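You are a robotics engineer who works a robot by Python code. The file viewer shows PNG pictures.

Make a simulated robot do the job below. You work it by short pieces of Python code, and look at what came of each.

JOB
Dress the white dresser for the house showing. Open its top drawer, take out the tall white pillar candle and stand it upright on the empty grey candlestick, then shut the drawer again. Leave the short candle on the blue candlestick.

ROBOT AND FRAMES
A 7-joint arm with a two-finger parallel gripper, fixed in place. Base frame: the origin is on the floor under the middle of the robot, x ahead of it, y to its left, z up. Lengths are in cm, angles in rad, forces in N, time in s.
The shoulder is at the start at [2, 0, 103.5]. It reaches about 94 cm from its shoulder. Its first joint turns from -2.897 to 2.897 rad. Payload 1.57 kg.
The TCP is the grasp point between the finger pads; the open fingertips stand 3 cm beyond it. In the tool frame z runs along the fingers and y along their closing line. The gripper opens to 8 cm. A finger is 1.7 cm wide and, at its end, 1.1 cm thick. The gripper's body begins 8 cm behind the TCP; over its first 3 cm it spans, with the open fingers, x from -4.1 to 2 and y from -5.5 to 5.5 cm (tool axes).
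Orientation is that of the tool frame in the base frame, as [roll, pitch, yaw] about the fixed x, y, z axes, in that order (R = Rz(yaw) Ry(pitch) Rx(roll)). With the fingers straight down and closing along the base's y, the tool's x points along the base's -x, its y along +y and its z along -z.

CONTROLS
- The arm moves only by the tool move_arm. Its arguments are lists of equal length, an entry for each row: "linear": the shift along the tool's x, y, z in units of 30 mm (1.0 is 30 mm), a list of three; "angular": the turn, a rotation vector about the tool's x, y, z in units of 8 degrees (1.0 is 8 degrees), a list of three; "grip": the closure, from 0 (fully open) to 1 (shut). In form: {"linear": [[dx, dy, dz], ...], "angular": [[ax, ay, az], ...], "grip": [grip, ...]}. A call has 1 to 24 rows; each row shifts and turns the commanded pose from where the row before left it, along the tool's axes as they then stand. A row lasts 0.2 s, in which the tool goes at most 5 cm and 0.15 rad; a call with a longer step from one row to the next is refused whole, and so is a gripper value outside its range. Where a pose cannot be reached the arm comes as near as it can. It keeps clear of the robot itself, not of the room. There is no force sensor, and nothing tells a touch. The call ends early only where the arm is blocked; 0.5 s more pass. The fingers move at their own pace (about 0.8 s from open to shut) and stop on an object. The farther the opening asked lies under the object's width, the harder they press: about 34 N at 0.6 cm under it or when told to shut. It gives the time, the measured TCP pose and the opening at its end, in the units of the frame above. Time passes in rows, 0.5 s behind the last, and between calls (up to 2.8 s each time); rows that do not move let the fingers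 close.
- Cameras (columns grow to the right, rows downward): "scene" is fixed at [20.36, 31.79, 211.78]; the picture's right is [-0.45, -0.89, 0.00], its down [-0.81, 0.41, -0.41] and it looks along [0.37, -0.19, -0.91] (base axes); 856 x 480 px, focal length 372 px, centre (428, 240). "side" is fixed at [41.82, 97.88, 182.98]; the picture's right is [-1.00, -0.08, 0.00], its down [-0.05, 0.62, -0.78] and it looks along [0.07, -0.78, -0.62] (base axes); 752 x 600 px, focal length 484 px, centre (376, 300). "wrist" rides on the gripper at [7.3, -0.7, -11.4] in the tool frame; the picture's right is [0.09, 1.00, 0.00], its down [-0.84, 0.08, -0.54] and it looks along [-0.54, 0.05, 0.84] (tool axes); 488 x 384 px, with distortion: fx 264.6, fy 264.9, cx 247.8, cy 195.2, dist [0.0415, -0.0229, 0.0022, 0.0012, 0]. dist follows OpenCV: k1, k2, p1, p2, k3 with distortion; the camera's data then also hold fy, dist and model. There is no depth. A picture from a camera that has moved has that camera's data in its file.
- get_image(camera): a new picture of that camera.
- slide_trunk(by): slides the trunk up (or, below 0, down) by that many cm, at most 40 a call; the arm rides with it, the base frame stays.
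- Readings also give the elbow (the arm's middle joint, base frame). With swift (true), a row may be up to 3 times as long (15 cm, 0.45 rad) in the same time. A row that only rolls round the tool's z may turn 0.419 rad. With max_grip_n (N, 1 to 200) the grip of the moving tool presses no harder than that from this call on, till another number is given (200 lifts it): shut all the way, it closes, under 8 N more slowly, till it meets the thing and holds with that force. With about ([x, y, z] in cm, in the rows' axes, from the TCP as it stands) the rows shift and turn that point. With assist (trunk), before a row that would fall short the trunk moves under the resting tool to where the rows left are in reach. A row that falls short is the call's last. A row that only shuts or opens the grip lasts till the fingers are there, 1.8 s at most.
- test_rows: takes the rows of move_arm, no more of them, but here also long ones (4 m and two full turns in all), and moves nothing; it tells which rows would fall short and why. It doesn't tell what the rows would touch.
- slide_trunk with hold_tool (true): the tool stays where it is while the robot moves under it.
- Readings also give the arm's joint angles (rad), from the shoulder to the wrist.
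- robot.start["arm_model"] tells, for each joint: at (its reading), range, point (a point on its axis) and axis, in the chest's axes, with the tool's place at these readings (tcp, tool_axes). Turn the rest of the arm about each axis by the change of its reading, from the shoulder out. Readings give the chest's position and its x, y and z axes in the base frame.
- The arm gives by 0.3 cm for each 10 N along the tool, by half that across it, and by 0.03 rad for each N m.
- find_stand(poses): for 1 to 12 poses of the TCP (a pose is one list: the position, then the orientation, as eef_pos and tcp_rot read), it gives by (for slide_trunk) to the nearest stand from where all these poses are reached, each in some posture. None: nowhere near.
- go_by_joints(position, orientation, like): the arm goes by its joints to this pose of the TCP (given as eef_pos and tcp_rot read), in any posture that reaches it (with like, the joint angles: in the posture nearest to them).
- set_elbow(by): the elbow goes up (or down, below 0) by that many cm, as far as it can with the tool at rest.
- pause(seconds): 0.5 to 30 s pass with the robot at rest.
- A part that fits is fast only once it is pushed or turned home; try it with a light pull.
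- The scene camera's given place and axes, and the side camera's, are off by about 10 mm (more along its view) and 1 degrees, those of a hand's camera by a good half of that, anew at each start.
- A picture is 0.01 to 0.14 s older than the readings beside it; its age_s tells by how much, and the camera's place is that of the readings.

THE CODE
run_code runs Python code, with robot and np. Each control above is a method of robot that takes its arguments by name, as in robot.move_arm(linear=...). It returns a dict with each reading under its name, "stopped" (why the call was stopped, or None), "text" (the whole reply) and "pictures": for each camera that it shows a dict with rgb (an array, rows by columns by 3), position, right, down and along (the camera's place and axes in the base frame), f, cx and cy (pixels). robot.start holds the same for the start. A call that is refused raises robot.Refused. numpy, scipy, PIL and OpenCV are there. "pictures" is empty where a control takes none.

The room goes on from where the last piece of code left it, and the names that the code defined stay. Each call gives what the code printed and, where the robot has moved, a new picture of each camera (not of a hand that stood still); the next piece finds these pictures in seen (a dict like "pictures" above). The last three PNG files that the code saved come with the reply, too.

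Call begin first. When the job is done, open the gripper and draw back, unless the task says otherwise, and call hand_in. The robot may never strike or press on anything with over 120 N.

Request:
begin()

```text
The code runs in /workdir/runs/start0.
t: 0.0
eef_pos: [41.05, -5.18, 130.87]
tcp_rot: [-3.141, 0.001, -3.141]
gripper_width: 8.0
joint angles: [0.105, 0.101, -0.03, 1.148, 0.003, 1.892, -0.133]
elbow: [9.26, -0.99, 139.01]
trunk travel left (down, up): [-5.0, 6.5]
chest position: [-0.11, -0.03, 103.59]
chest axes: [[1.0, 0.0, 0.0], [0.0, 1.0, 0.0], [0.0, 0.0, 1.0]]
at 0 s; pictures: scene, wrist, side
```

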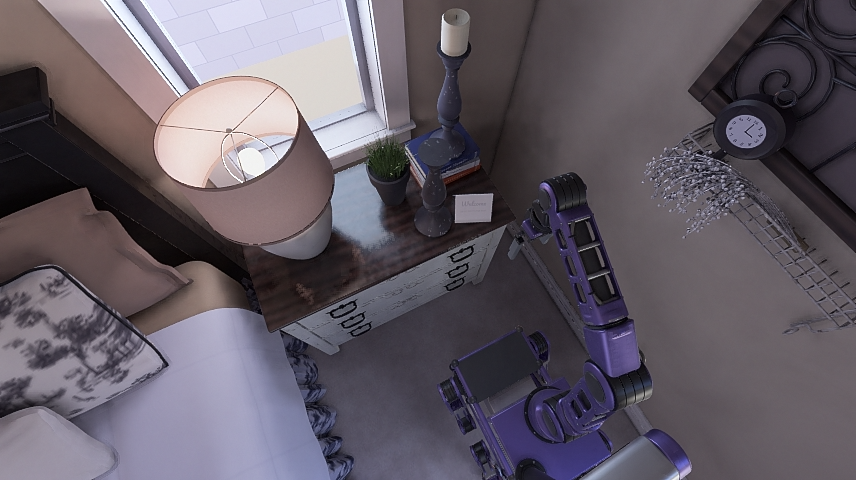

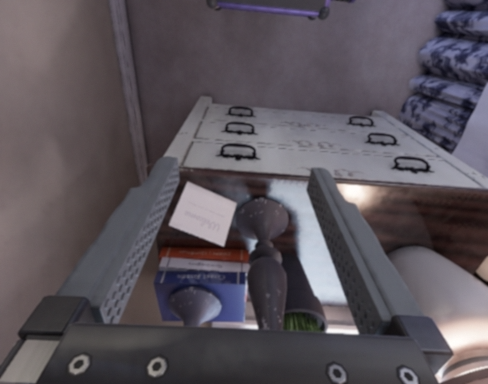

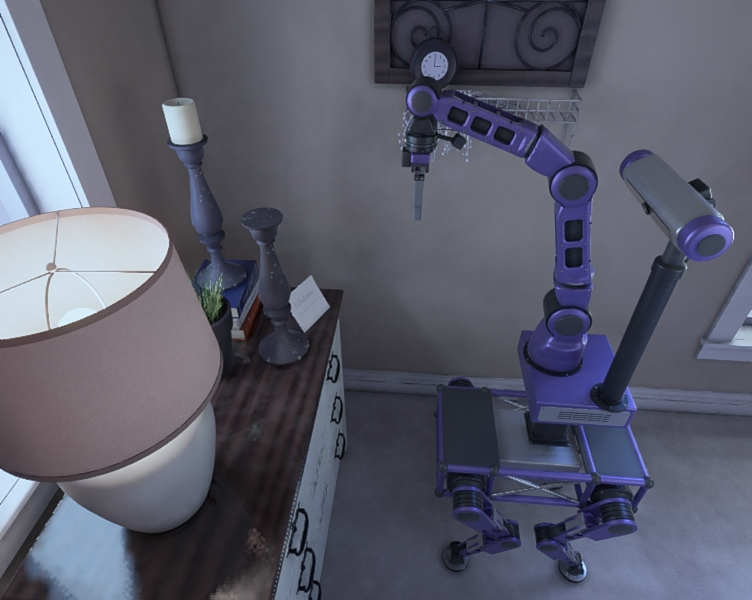

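```python
s=robot.start
print({k:v for k,v in s.items() if k!='pictures'})
for k,p in s['pictures'].items():
    print(k,{a:b for a,b in p.items() if a!='rgb'},p['rgb'].shape)
from PIL import Image
import os; print(os.getcwd(), os.listdir('.'))
def crop(p,box,sc,name):
    im=Image.fromarray(p['rgb'] if isinstance(p,dict) else p).crop(box)
    im=im.resize((int(im.width*sc),int(im.height*sc)),Image.BICUBIC); im.save(name)
crop(s['pictures']['scene'],(230,0,560,380),3,'a.png')
crop(s['pictures']['side'],(120,80,420,600),2.4,'b.png')
crop(s['pictures']['wrist'],(0,0,488,384),2.4,'c.png')
```

```text
{'stopped': None, 'text': 't: 0.0\neef_pos: [41.05, -5.18, 130.87]\ntcp_rot: [-3.141, 0.001, -3.141]\ngripper_width: 8.0\njoint angles: [0.105, 0.101, -0.03, 1.148, 0.003, 1.892, -0.133]\nelbow: [9.26, -0.99, 139.01]\ntrunk travel left (down, up): [-5.0, 6.5]\nchest position: [-0.11, -0.03, 103.59]\nchest axes: [[1.0, 0.0, 0.0], [0.0, 1.0, 0.0], [0.0, 0.0, 1.0]]', 't': 0.0, 'eef_pos': [41.05, -5.18, 130.87], 'tcp_rot': [-3.141, 0.001, -3.141], 'gripper_width': 8.0, 'joint angles': [0.105, 0.101, -0.03, 1.148, 0.003, 1.892, -0.133], 'elbow': [9.26, -0.99, 139.01], 'trunk travel left (down, up)': [-5.0, 6.5], 'chest position': [-0.11, -0.03, 103.59], 'chest axes': [[1.0, 0.0, 0.0], [0.0, 1.0, 0.0], [0.0, 0.0, 1.0]], 'arm_model': {'at': [0.10472, 0.10158, -0.02897, 1.1486, 0.00297, 1.89159, -0.13282], 'range': [[-2.86234, 2.86234], [-1.46608, 2.05949], [-2.56563, 2.56563], [0.03491, 2.56563], [-2.86234, 2.86234], [-2.00713, 2.00713], [-3.00197, 3.00197]], 'point': [[2.0, 0.0, -15.0], [2.0, 0.0, 0.0], [3.09, -0.11, 10.74], [9.18, -0.86, 35.45], [18.59, -2.11, 42.4], [40.98, -5.09, 49.9], [40.98, -5.09, 42.9]], 'axis': [[0.0, 0.0, -1.0], [0.1046, 0.9945, 0.0], [0.1009, -0.0106, 0.9948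], [0.1333, 0.9911, -0.0029], [0.9407, -0.1256, 0.3152], [0.1323, 0.9912, 0.0], [-0.0001, 0.0, -1.0]], 'slides': [False, False, False, False, False, False, False], 'tcp': [40.98, -5.09, 27.4], 'tool_axes': [[-1.0, 0.0, 0.0001], [0.0, 1.0, 0.0], [-0.0001, 0.0, -1.0]]}}
scene {'position': array([ 20.36,  31.79, 211.78]), 'right': array([-0.454, -0.891,  0.   ]), 'down': array([-0.8118,  0.4137, -0.4122]), 'along': array([ 0.3672, -0.1871, -0.9111]), 'f': 372.0, 'cx': 428.0, 'cy': 240.0, 'age_s': 0.085} (480, 856, 3)
wrist {'position': array([ 33.64,  -5.7 , 142.42]), 'right': array([-9.140e-02,  9.958e-01, -2.000e-04]), 'down': array([0.8361, 0.077 , 0.5432]), 'along': array([ 0.5409,  0.0495, -0.8396]), 'f': 264.6, 'cx': 247.8, 'cy': 195.2, 'fy': 264.9, 'dist': array([ 0.0415, -0.0229,  0.0022,  0.0012,  0.    ]), 'model': 'radial', 'age_s': 0.085} (384, 488, 3)
side {'position': array([ 41.82,  97.88, 182.98]), 'right': array([-0.9965, -0.0837,  0.    ]), 'down': array([-0.0522,  0.6219, -0.7814]), 'along': array([ 0.0654, -0.7786, -0.624 ]), 'f': 483.8, 'cx': 376.0, 'cy': 300.0, 'age_s': 0.109} (600, 752, 3)
/workdir/runs/start0 ['now.json', '.link', '.new', '.mark', '.shown', 'printed.txt', 'pics']
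at 0 s; pictures: a.png, b.png, c.png
```

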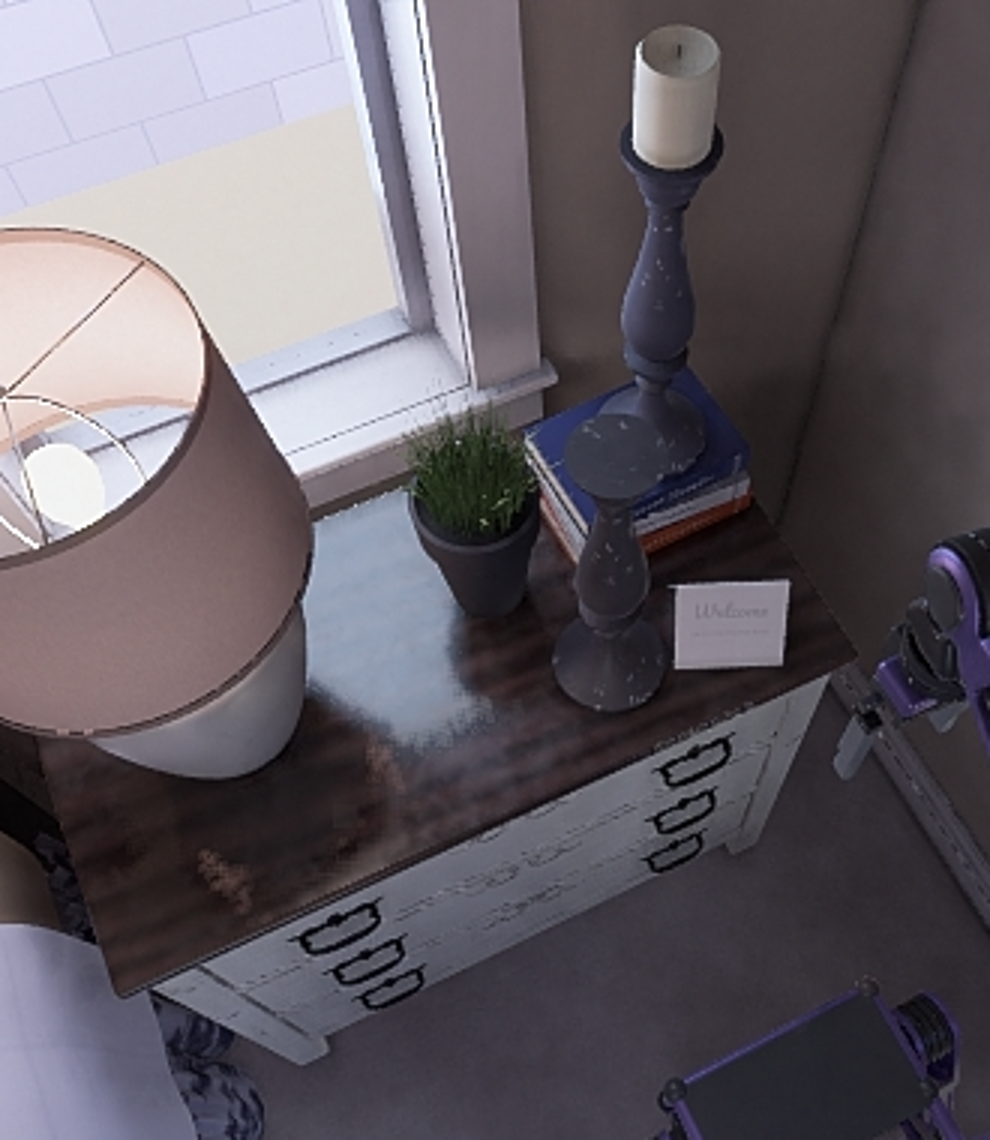

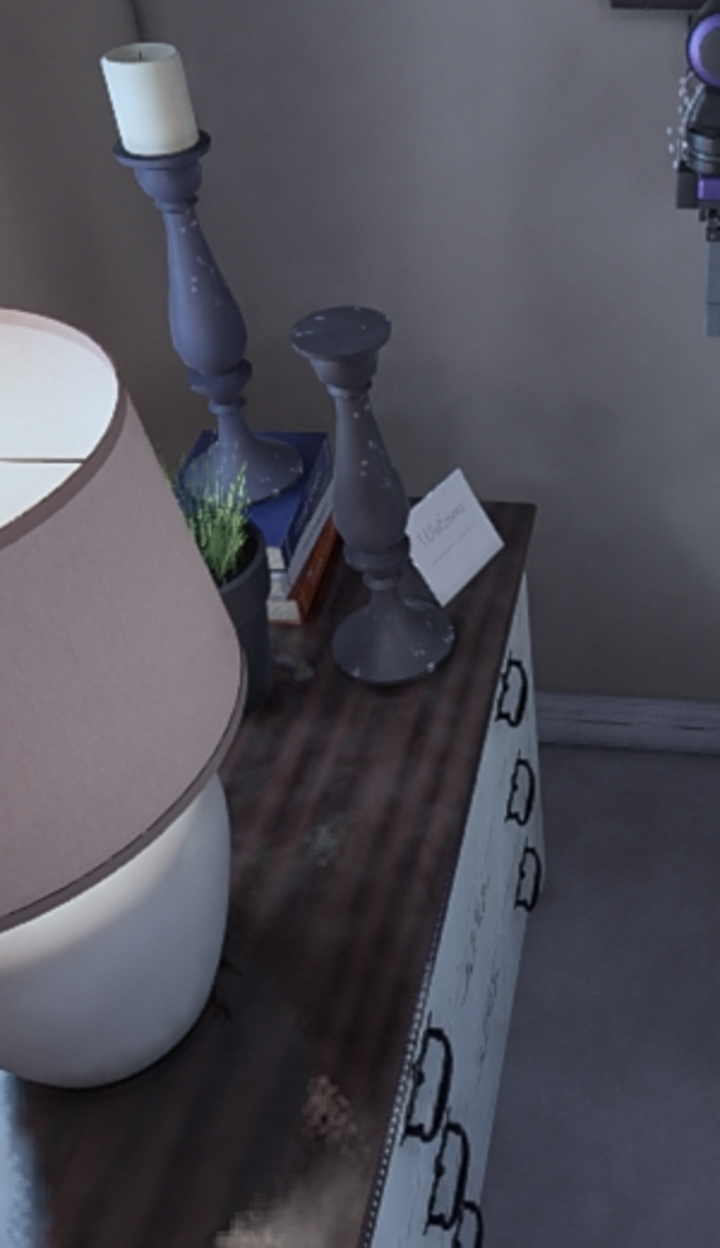

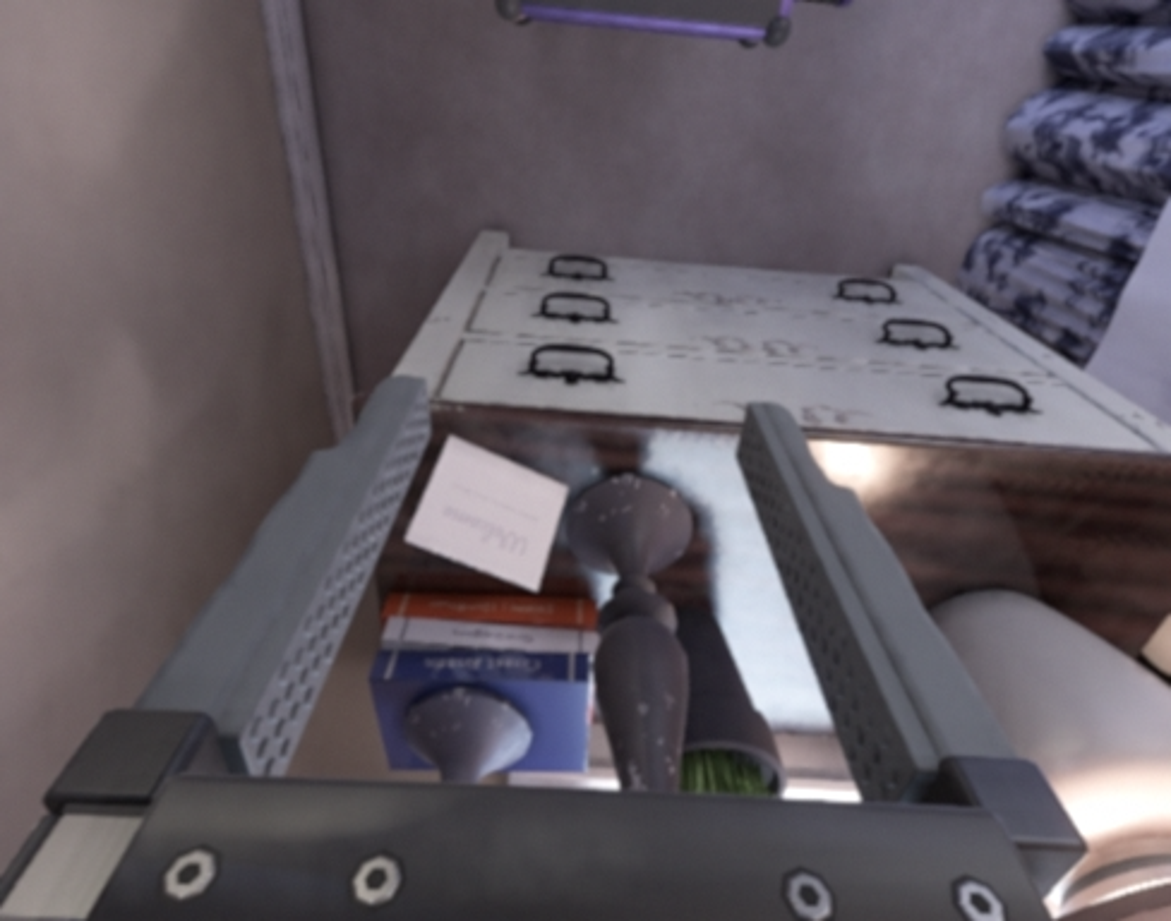

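```python
import cv2
from scipy.spatial.transform import Rotation as Rot
np.set_printoptions(precision=2,suppress=True,linewidth=150)
def KD(p):
    K=np.array([[p['f'],0,p['cx']],[0,p.get('fy',p['f']),p['cy']],[0,0,1.]])
    return K,np.array(p.get('dist',np.zeros(5)),float)
def Rc(p): return np.array([p['right'],p['down'],p['along']],float)
def ray(p,uv):
    K,D=KD(p)
    n=cv2.undistortPoints(np.array([[uv]],float),K,D)[0,0]
    d=Rc(p).T@np.array([n[0],n[1],1]); return np.array(p['position'],float),d/np.linalg.norm(d)
def proj(p,X):
    K,D=KD(p); X=np.atleast_2d(np.array(X,float))
    c=(X-np.array(p['position']))@Rc(p).T
    return cv2.projectPoints(c,np.zeros(3),np.zeros(3),K,D)[0][:,0].squeeze()
def tri(*obs):
    A=np.zeros((3,3));b=np.zeros(3)
    for p,uv in obs:
        o,d=ray(p,uv);M=np.eye(3)-np.outer(d,d);A+=M;b+=M@o
    X=np.linalg.solve(A,b)
    return X,[np.round(proj(p,X)-np.array(uv),1) for p,uv in obs]
def onp(p,uv,ax,val):
    o,d=ray(p,uv);return o+d*(val-o[ax])/d[ax]
P0=s['pictures'];sc,sd,wr=P0['scene'],P0['side'],P0['wrist']
A=lambda x,y:(230+x/3,y/3)
B=lambda x,y:(120+x/2.4,80+y/2.4)
C=lambda x,y:(x/2.4,y/2.4)
print('top corner R',tri((sc,A(857,655)),(sd,B(536,504))))
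print('stick top',tri((sc,A(617,456)),(sd,B(341,331))))
print('stick base',tri((sc,A(609,660)),(sd,B(394,640)),(wr,C(630,520))))
print('blue candle top',tri((sc,A(678,50)),(sd,B(140,54))))
print('handle R top',tri((sc,A(697,762)),(sd,B(513,692)),(wr,C(571,362))))
print('handle L top',tri((sc,A(340,927)),(sd,B(432,1085)),(wr,C(987,394))))
print('handle R mid',tri((sc,A(684,812)),(sd,B(521,792)),(wr,C(575,307))))
print('card', tri((sc,A(783,665)),(sd,B(504,544)),(wr,C(449,435))),tri((sc,A(790,579)),(sd,B(458,468)),(wr,C(404,540))))
print('lamp top', tri((sc,(229,131)),(sd,(51,267))))
print('robot front corner', tri((sc,A(866,990)),(sd,(441,389)),(wr,C(510,10))),tri((sc,A(673,1093)),(sd,(441,492)),(wr,C(778,30))))
```

```text
top corner R (array([ 63.57, -27.83,  85.93]), [array([0.3, 1. ]), array([-1.1, -0.5])])
stick top (array([ 76.81,   0.54, 127.79]), [array([0.3, 0.9]), array([-1. , -0.6])])
stick base (array([76.17,  1.52, 87.31]), [array([-0.6,  2.6]), array([-0.6, -0.6]), array([-2.1,  2.1])])
blue candle top (array([ 98.41, -16.15, 148.32]), [array([0.4, 1. ]), array([-1. , -0.9])])
handle R top (array([64.3 , -6.  , 71.84]), [array([-0.5,  1.7]), array([-1.5, -1.2]), array([-0.9, -0.1])])
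handle L top (array([64.65, 45.26, 71.21]), [array([0.4, 3.3]), array([-3.1, -1.7]), array([-0.8,  1.3])])
handle R mid (array([64.43, -5.94, 51.48]), [array([-0.1,  1.6]), array([-1.8, -1.1]), array([-0.4, -0.2])])
card (array([ 66.3 , -17.66,  87.23]), [array([-1.2,  1.2]), array([-1.1, -1.3]), array([-1.5, -1. ])]) (array([ 71.95, -20.13,  97.28]), [array([-1.5,  1.8]), array([-1. , -1.3]), array([-2.4, -0.3])])
lamp top (array([ 92.1 ,  46.04, 144.5 ]), [array([0.8, 1.3]), array([-2.2, -1.3])])
robot front corner (array([ 29.65, -15.55,  54.18]), [array([-0.1,  0.3]), array([-2.7, -0.4]), array([ 0.1, -3.9])]) (array([29.41, 15.96, 44.36]), [array([-2.9,  4.8]), array([-2.8, -4.2]), array([-3.6,  0.6])])
at 0 s; pictures: none, as the robot has not moved
```

```python
state=dict(s)
grip_now=0.0
def Rof(rpy): return Rot.from_euler('xyz',rpy).as_matrix()
def rpy(R): return Rot.from_matrix(R).as_euler('xyz').tolist()
def pose(): return np.array(state['eef_pos'],float),Rof(state['tcp_rot'])
def upd(r,v=True):
    global state
    if 'eef_pos' in r: state=r
    if v: print({k:r.get(k) for k in ['t','eef_pos','tcp_rot','gripper_width','joint angles','elbow','trunk travel left (down, up)','stopped']})
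    return r
def mkrows(wps,step=3.0,astep=0.12,start=None):
    p,R=start if start is not None else pose()
    L=[];An=[]
    for (p1,R1) in wps:
        p1=np.array(p1,float)
        if R1 is None: R1=R
        rv=Rot.from_matrix(R.T@R1).as_rotvec()
        n=max(1,int(np.ceil(max(np.linalg.norm(p1-p)/step,np.linalg.norm(rv)/astep)-1e-6)))
        dR=Rot.from_rotvec(rv/n).as_matrix(); dp=(p1-p)/n
        for i in range(n):
            L.append((R.T@dp/3).tolist());An.append((rv/n/np.radians(8)).tolist());R=R@dR
        p=p1
    return L,An
def test(wps,start=None):
    L,An=mkrows(wps,step=15,astep=0.5,start=start)
    r=robot.test_rows(linear=L,angular=An,grip=[grip_now]*len(L));print(r['text']);return r
def go(wps,step=3.0,astep=0.12,grip=None,**kw):
    global grip_now
    if grip is not None: grip_now=grip
    L,An=mkrows(wps,step,astep)
    for i in range(0,len(L),24):
        r=robot.move_arm(linear=L[i:i+24],angular=An[i:i+24],grip=[grip_now]*len(L[i:i+24]),**kw)
        upd(r,False)
        if r['stopped']: print(r['text']);break
    upd(r); return r
def Rzy(z,y):
    z=np.array(z,float);z/=np.linalg.norm(z);y=np.array(y,float);y-=z*(y@z);y/=np.linalg.norm(y)
    return np.array([np.cross(y,z),y,z]).T
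def Rp(deg,yaw=0):
    a=np.radians(deg);return Rot.from_euler('z',yaw,degrees=True).as_matrix()@Rzy([np.sin(a),0,-np.cos(a)],[0,1,0])
def pic(c): return robot.get_image(camera=c)['pictures'][c]
test([([42,15,115],Rp(10)),([50,35,85],Rp(30))])
```

```text
every row is in reach
at 0 s; pictures: scene, wrist, side
```

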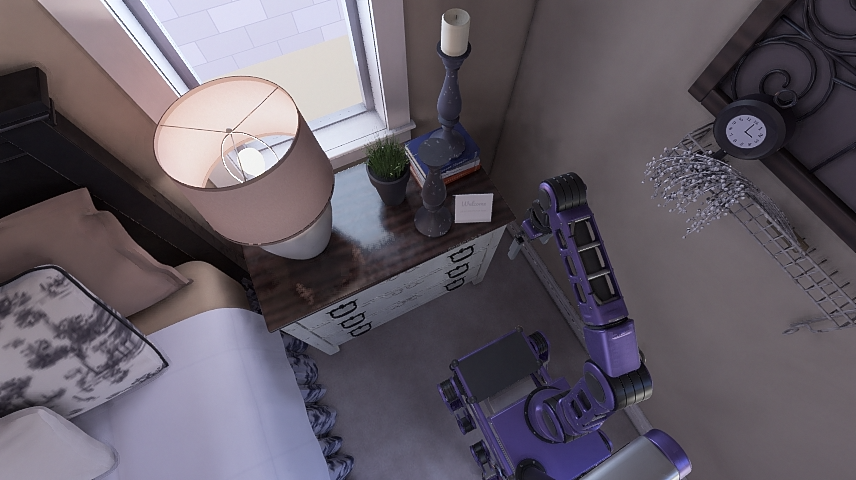

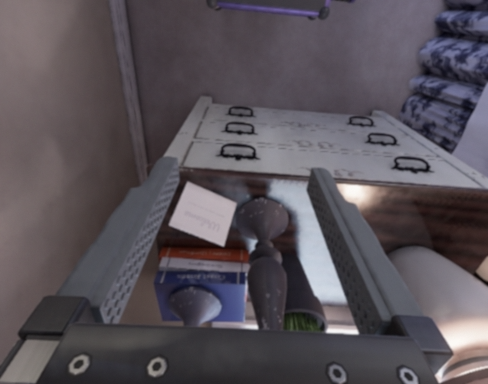

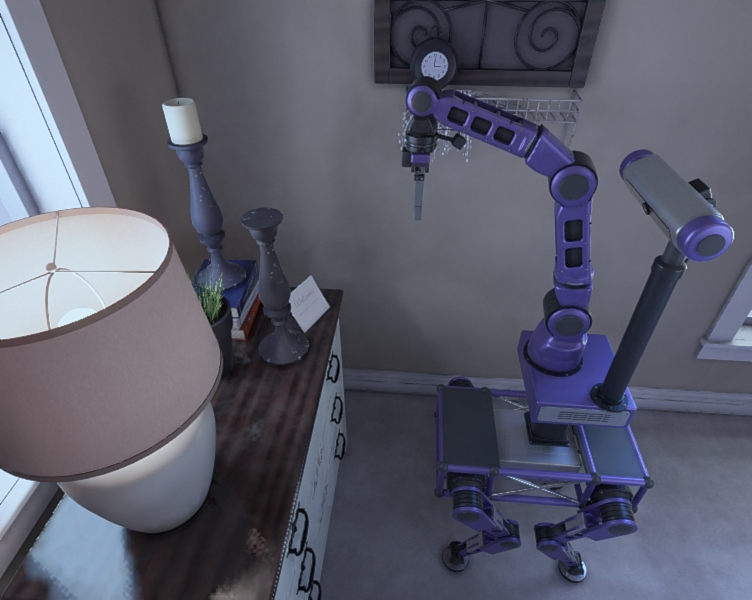

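```python
r=go([([42,15,115],Rp(20))]); W1=pic('wrist')
r=go([([50,35,83],Rp(30))]); W2=pic('wrist')
crop(W1,(0,0,488,384),2.4,'a.png');crop(W2,(0,0,488,384),2.4,'b.png')
```

```text
{'t': 4.3, 'eef_pos': [41.65, 14.94, 115.1], 'tcp_rot': [3.14, 0.352, 3.138], 'gripper_width': 8.0, 'joint angles': [-1.796, 0.728, -2.011, 1.862, 0.75, 1.292, -0.304], 'elbow': [-0.05, 22.8, 131.54], 'trunk travel left (down, up)': [-5.0, 6.5], 'stopped': None}
{'t': 7.4, 'eef_pos': [50.23, 35.02, 82.82], 'tcp_rot': [-3.141, 0.517, -3.138], 'gripper_width': 8.0, 'joint angles': [-1.552, 1.234, -1.23, 1.751, 1.344, 0.681, -0.129], 'elbow': [6.09, 34.1, 114.51], 'trunk travel left (down, up)': [-5.0, 6.5], 'stopped': None}
at 7 s; pictures: scene, wrist, side, a.png, b.png
```

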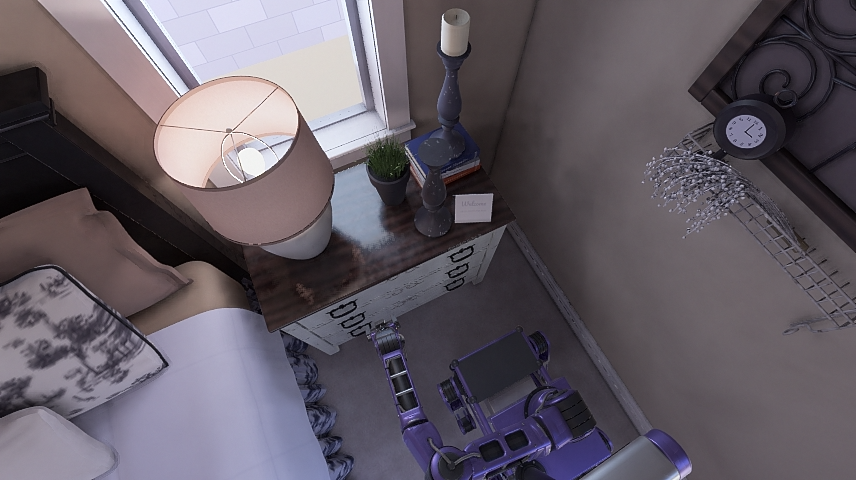

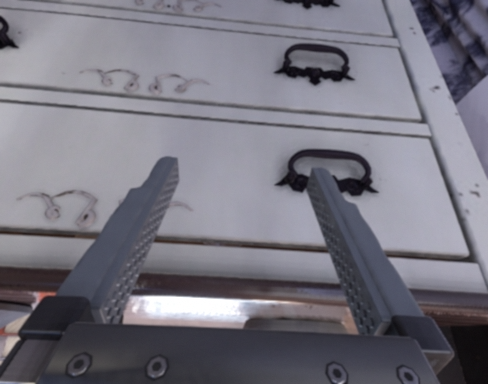

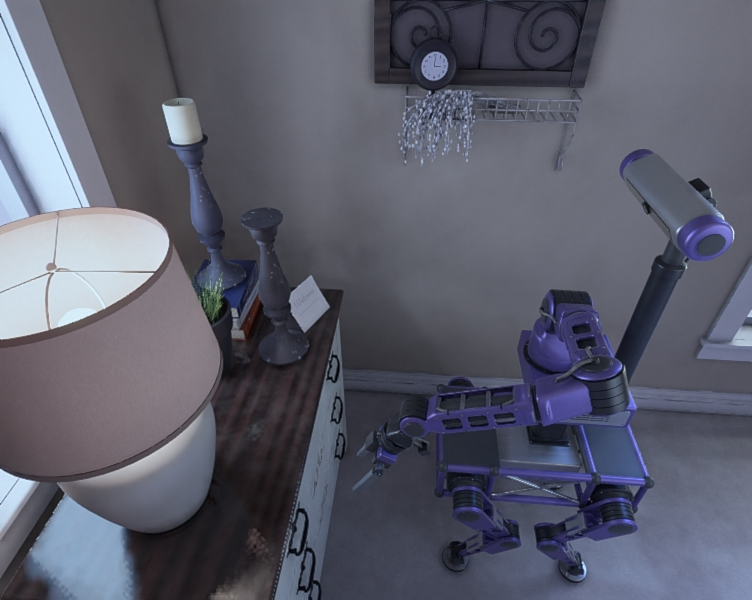

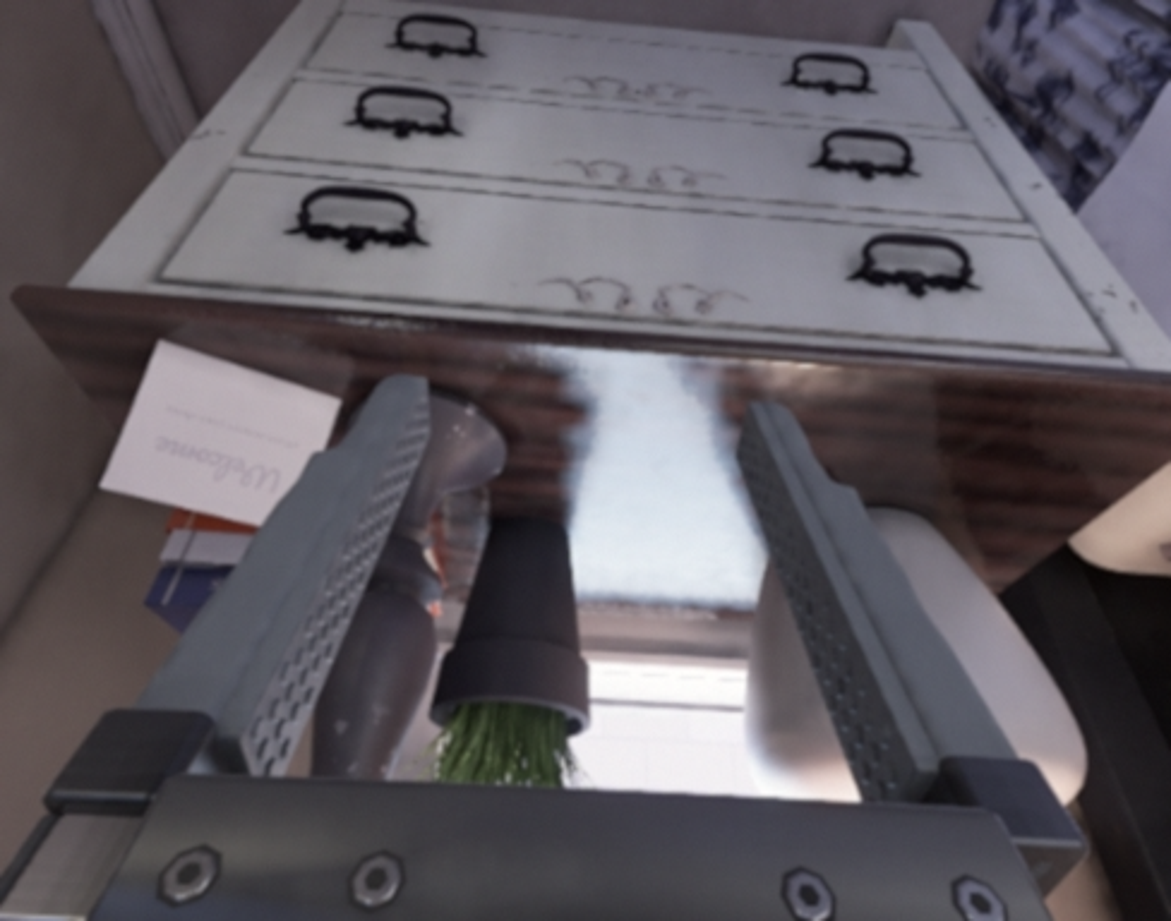

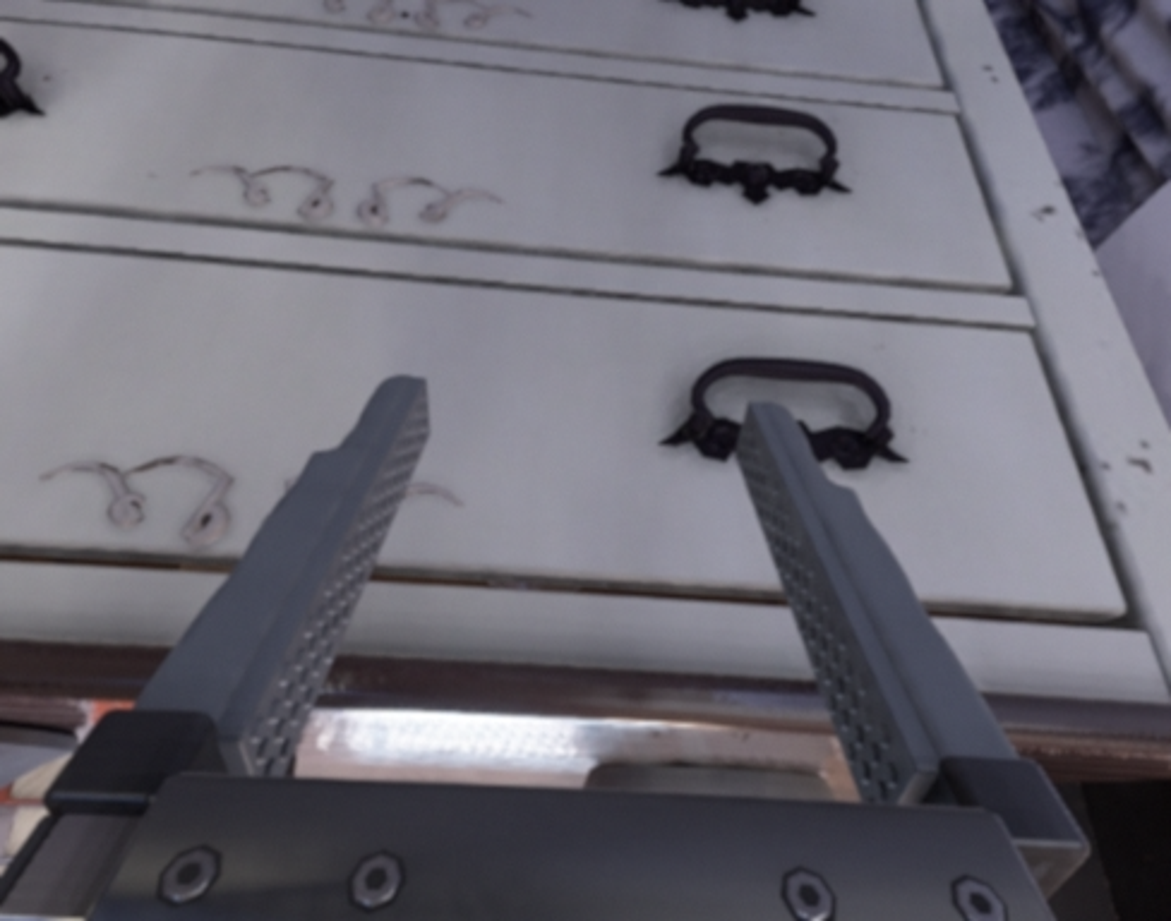

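```python
r=go([([54,45,78],Rp(30))]); W3=pic('wrist')
r=go([([55,45,69],Rp(45))]); W4=pic('wrist')
crop(W3,(0,0,488,384),2.4,'a.png');crop(W4,(0,0,488,384),2.4,'b.png')
```

```text
{'t': 8.8, 'eef_pos': [53.91, 45.13, 78.16], 'tcp_rot': [-3.139, 0.528, -3.14], 'gripper_width': 8.0, 'joint angles': [-1.44, 1.461, -1.241, 1.292, 1.225, 0.775, 0.269], 'elbow': [9.99, 35.11, 106.9], 'trunk travel left (down, up)': [-5.0, 6.5], 'stopped': None}
{'t': 10.0, 'eef_pos': [55.06, 44.93, 69.0], 'tcp_rot': [-3.141, 0.781, 3.138], 'gripper_width': 8.0, 'joint angles': [-1.506, 1.721, -1.251, 1.276, 1.314, 0.473, 0.422], 'elbow': [7.77, 35.16, 97.34], 'trunk travel left (down, up)': [-5.0, 6.5], 'stopped': None}
at 10 s; pictures: scene, wrist, side, a.png, b.png
```

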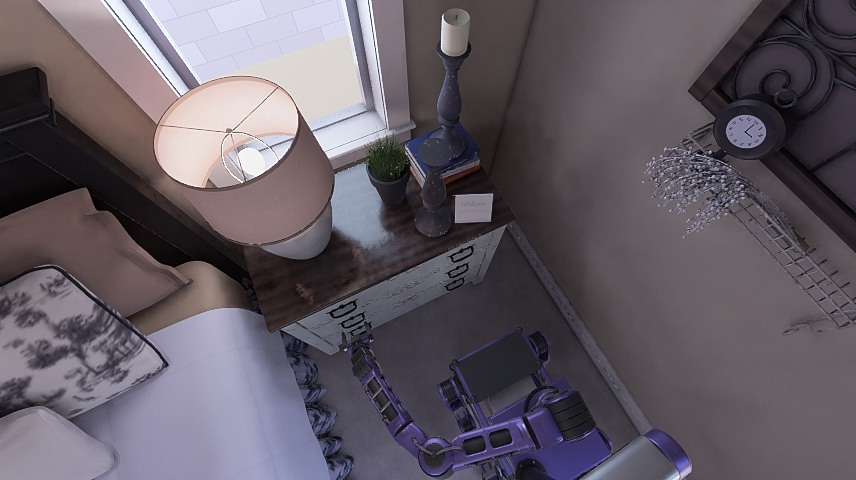

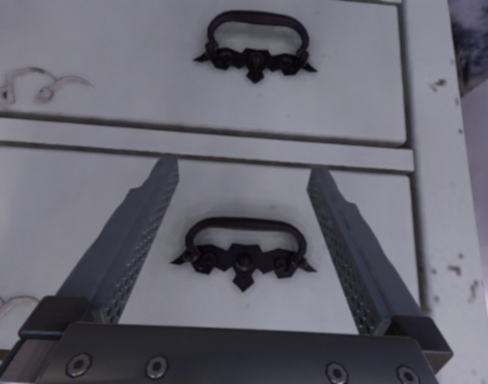

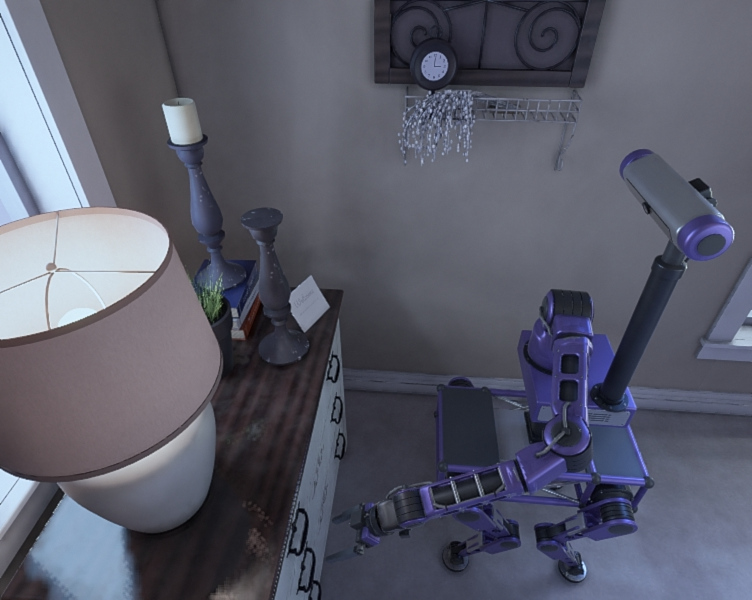

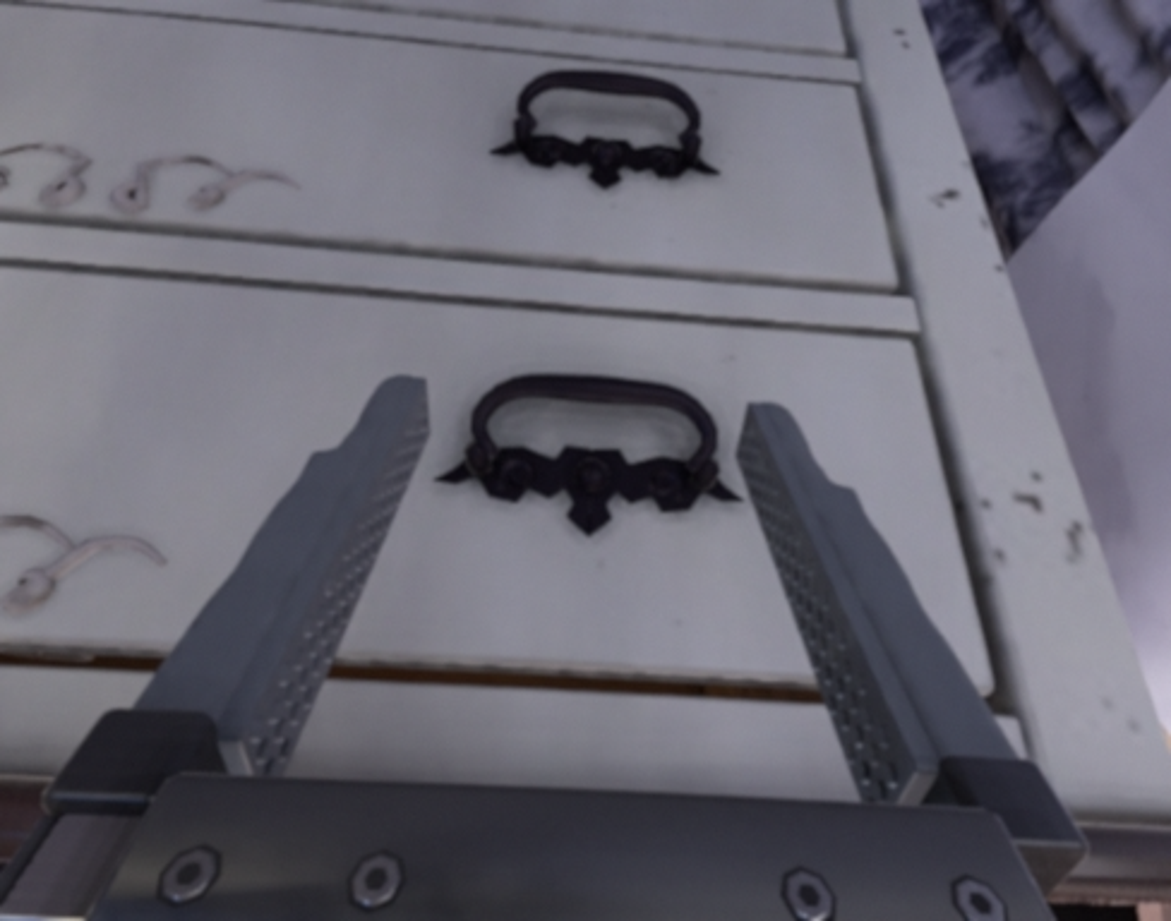

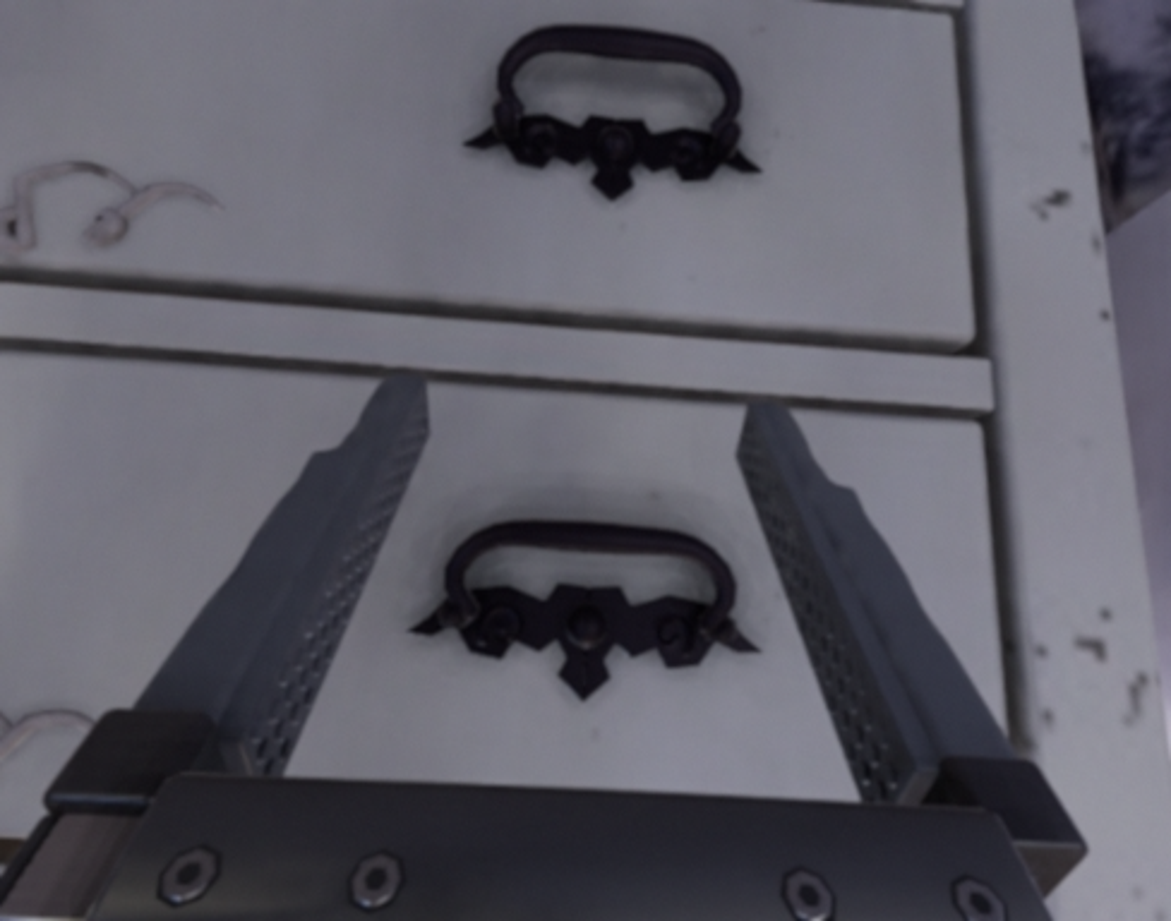

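```python
print('plate tipL',tri((W1,C(848,278)),(W2,C(659,443)),(W3,C(435,480)),(W4,C(408,631))))
print('plate tipR',tri((W1,C(981,289)),(W2,C(908,461)),(W3,C(742,500)),(W4,C(762,651))))
print('plate top',tri((W1,C(917,297)),(W3,C(588,535)),(W4,C(583,701))))
print('bar mid',tri((W1,C(917,240)),(W2,C(790,368)),(W3,C(596,388)),(W4,C(592,537))))
print('bar mid',tri((W3,C(596,388)),(W4,C(592,537))))
print('bar mid2',tri((W1,C(866,136)),(W2,C(760,114)),(W3,C(609,82)),(W4,C(620,41))))
print('plate top2',tri((W2,C(756,204)),(W3,C(604,189)),(W4,C(612,200))))
print('drawer bottom corner',tri((W1,C(1038,238)),(W2,C(1031,333)),(W3,C(912,338)),(W4,C(983,421))))
print('drawer top corner',tri((W1,C(1115,353)),(W2,C(1125,615)),(W3,C(992,694))))
print('R handle bar',tri((W1,C(359,193)),(wr,C(571,348))))
print('R plate top',tri((W1,C(353,251)),(wr,C(571,385))))
for uv in [(162,280),(232,170),(1115,353),(1038,238)]: print(onp(W1,C(*uv),0,65.8))
for W in (W1,W2,W3,W4): print(W['position'])
```

```text
plate tipL (array([65.68, 39.19, 73.02]), [array([0.7, 0.4]), array([ 0.2, -0.1]), array([-1.6, -0. ]), array([-0.1, -1.2])])
plate tipR (array([65.64, 51.93, 72.89]), [array([1.8, 0.1]), array([-0.4, -0.3]), array([-1.7,  0.3]), array([-1.2, -1.7])])
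plate top (array([65.74, 45.49, 74.91]), [array([2.2, 0.5]), array([-2.7,  0. ]), array([-1.4, -3. ])])
bar mid (array([63.37, 45.45, 69.47]), [array([0.6, 0. ]), array([0.4, 0.3]), array([-1.6,  0.5]), array([ 0.1, -1.5])])
bar mid (array([63.04, 45.51, 69.63]), [array([-0.8, -0. ]), array([1. , 0.1])])
bar mid2 (array([63.6 , 45.3 , 49.07]), [array([ 0.5, -0.3]), array([-0.7,  0.4]), array([-0.3,  0.7]), array([ 0.5, -1.2])])
plate top2 (array([65.6 , 45.45, 55.  ]), [array([0.4, 0.3]), array([-0.4,  0.1]), array([-0.1, -0.7])])
drawer bottom corner (array([65.56, 60.86, 63.51]), [array([1.2, 0.1]), array([-0.7, -1. ]), array([-1.1,  0.8]), array([-0.4, -0.3])])
drawer top corner (array([66.07, 61.26, 79.91]), [array([0. , 0.1]), array([ 0.4, -1. ]), array([-0.4,  0.9])])
R handle bar (array([63.43, -5.81, 70.  ]), [array([-0.4, -0.7]), array([0.2, 0.5])])
R plate top (array([65.77, -5.49, 75.27]), [array([-0.3, -0.5]), array([0.1, 0.3])])
[ 65.8  -18.77  81.48]
[ 65.8  -19.45  64.65]
[65.8  60.92 80.19]
[65.8  60.87 63.1 ]
[ 31.07  14.3  123.28]
[38.18 34.34 89.21]
[41.78 44.55 84.16]
[41.79 44.35 72.01]
at 10 s; pictures: none, as the robot has not moved
```

```python
p,R=pose()
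for t in [(0.85,-4,3),(-0.85,-4,3),(0.85,4,3),(-0.85,4,3)]:
    print(t,proj(W4,p+R@np.array(t))*2.4)
print('cam in tool',R.T@(W4['position']-p),Rc(W4)@R)
for uv in [(262,312),(290,370),(328,478)]: print([onp(sc,uv,2,z) for z in (50,60,70)])
def Rh(a,up=1,yaw=0):
    a=np.radians(a);return Rot.from_euler('z',yaw,degrees=True).as_matrix()@Rzy([np.cos(a),0,-np.sin(a)],up*np.array([np.sin(a),0,np.cos(a)]))
for up in (1,-1):
  for a in (0,15,25):
    print(up,a);test([([54,45.5,71],Rh(a,up)),([61.8,45.5,69.8],None),([30,45.5,69.8],None)])
```

```text
(0.85, -4, 3) [432.   357.37]
(-0.85, -4, 3) [435.11 418.88]
(0.85, 4, 3) [755.52 384.72]
(-0.85, 4, 3) [740.7  443.29]
cam in tool [  7.3   -0.63 -11.48] [[ 0.09  1.   -0.  ]
 [-0.84  0.08 -0.54]
 [-0.54  0.05  0.84]]
[array([87.74, 79.23, 50.  ]), array([83.57, 76.3 , 60.  ]), array([79.41, 73.37, 70.  ])]
[array([58.99, 75.95, 50.  ]), array([56.6 , 73.22, 60.  ]), array([54.21, 70.49, 70.  ])]
[array([16.21, 75.46, 50.  ]), array([16.47, 72.76, 60.  ]), array([16.72, 70.06, 70.  ])]
1 0
every row is in reach
1 15
every row is in reach
1 25
would fall short: row 7, 8 (row 7: the arm would meet the robot's body; short by 5.9 cm and 0.0 rad; another posture of the arm reaches the last pose; with assist the robot looks for a place from which the rows are in reach)
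-1 0
every row is in reach
-1 15
every row is in reach
-1 25
every row is in reach
at 10 s; pictures: scene, wrist, side
```

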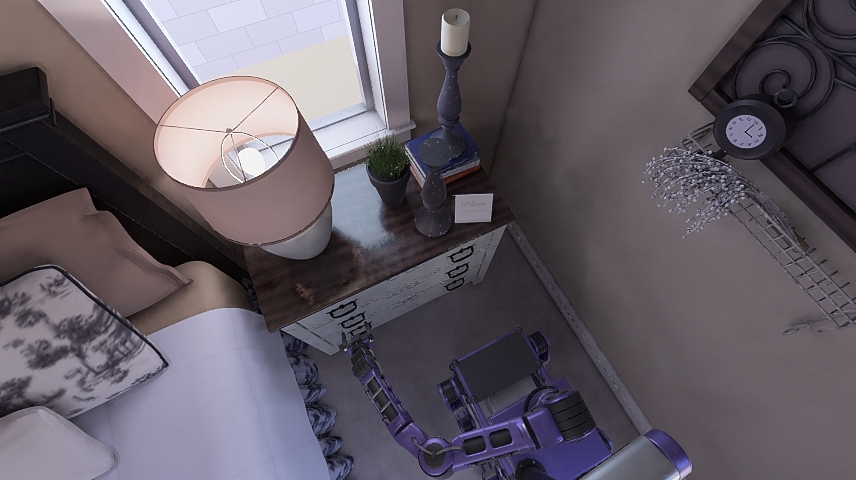

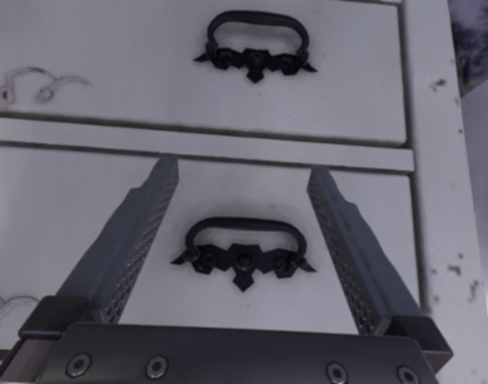

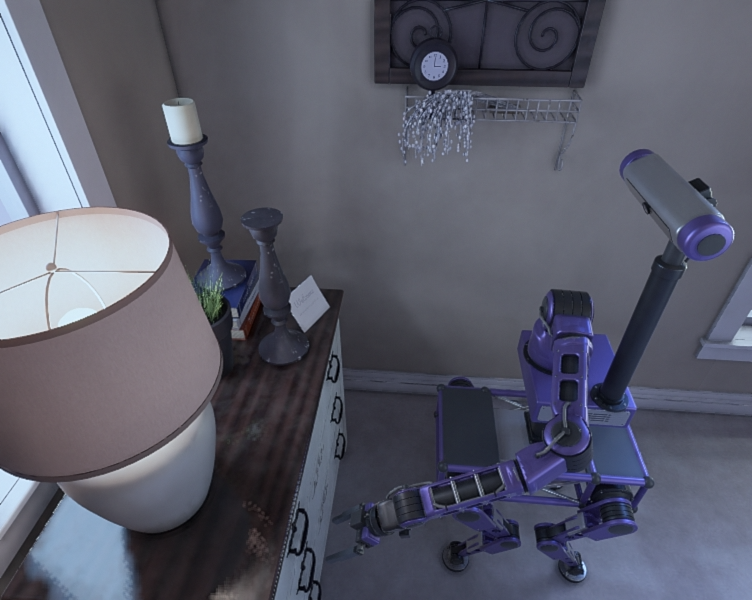

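```python
r=go([([50,45.5,72.5],Rh(15,-1))]); W5=pic('wrist')
r=go([([55,45.5,71.5],Rh(15,-1))]); W6=pic('wrist')
crop(W5,(0,0,488,384),2.4,'a.png');crop(W6,(0,0,488,384),2.4,'b.png')
```

```text
{'t': 13.1, 'eef_pos': [50.03, 45.45, 72.38], 'tcp_rot': [-1.835, 0.0, -1.571], 'gripper_width': 8.0, 'joint angles': [-1.827, 1.984, -1.354, 1.435, 0.464, 0.286, 0.007], 'elbow': [-3.05, 32.65, 88.24], 'trunk travel left (down, up)': [-5.0, 6.5], 'stopped': None}
{'t': 13.9, 'eef_pos': [54.97, 45.62, 71.45], 'tcp_rot': [-1.825, -0.003, -1.568], 'gripper_width': 8.0, 'joint angles': [-1.676, 2.023, -1.422, 1.283, 0.445, 0.293, 0.033], 'elbow': [2.17, 32.5, 87.26], 'trunk travel left (down, up)': [-5.0, 6.5], 'stopped': None}
at 14 s; pictures: scene, wrist, side, a.png, b.png
```

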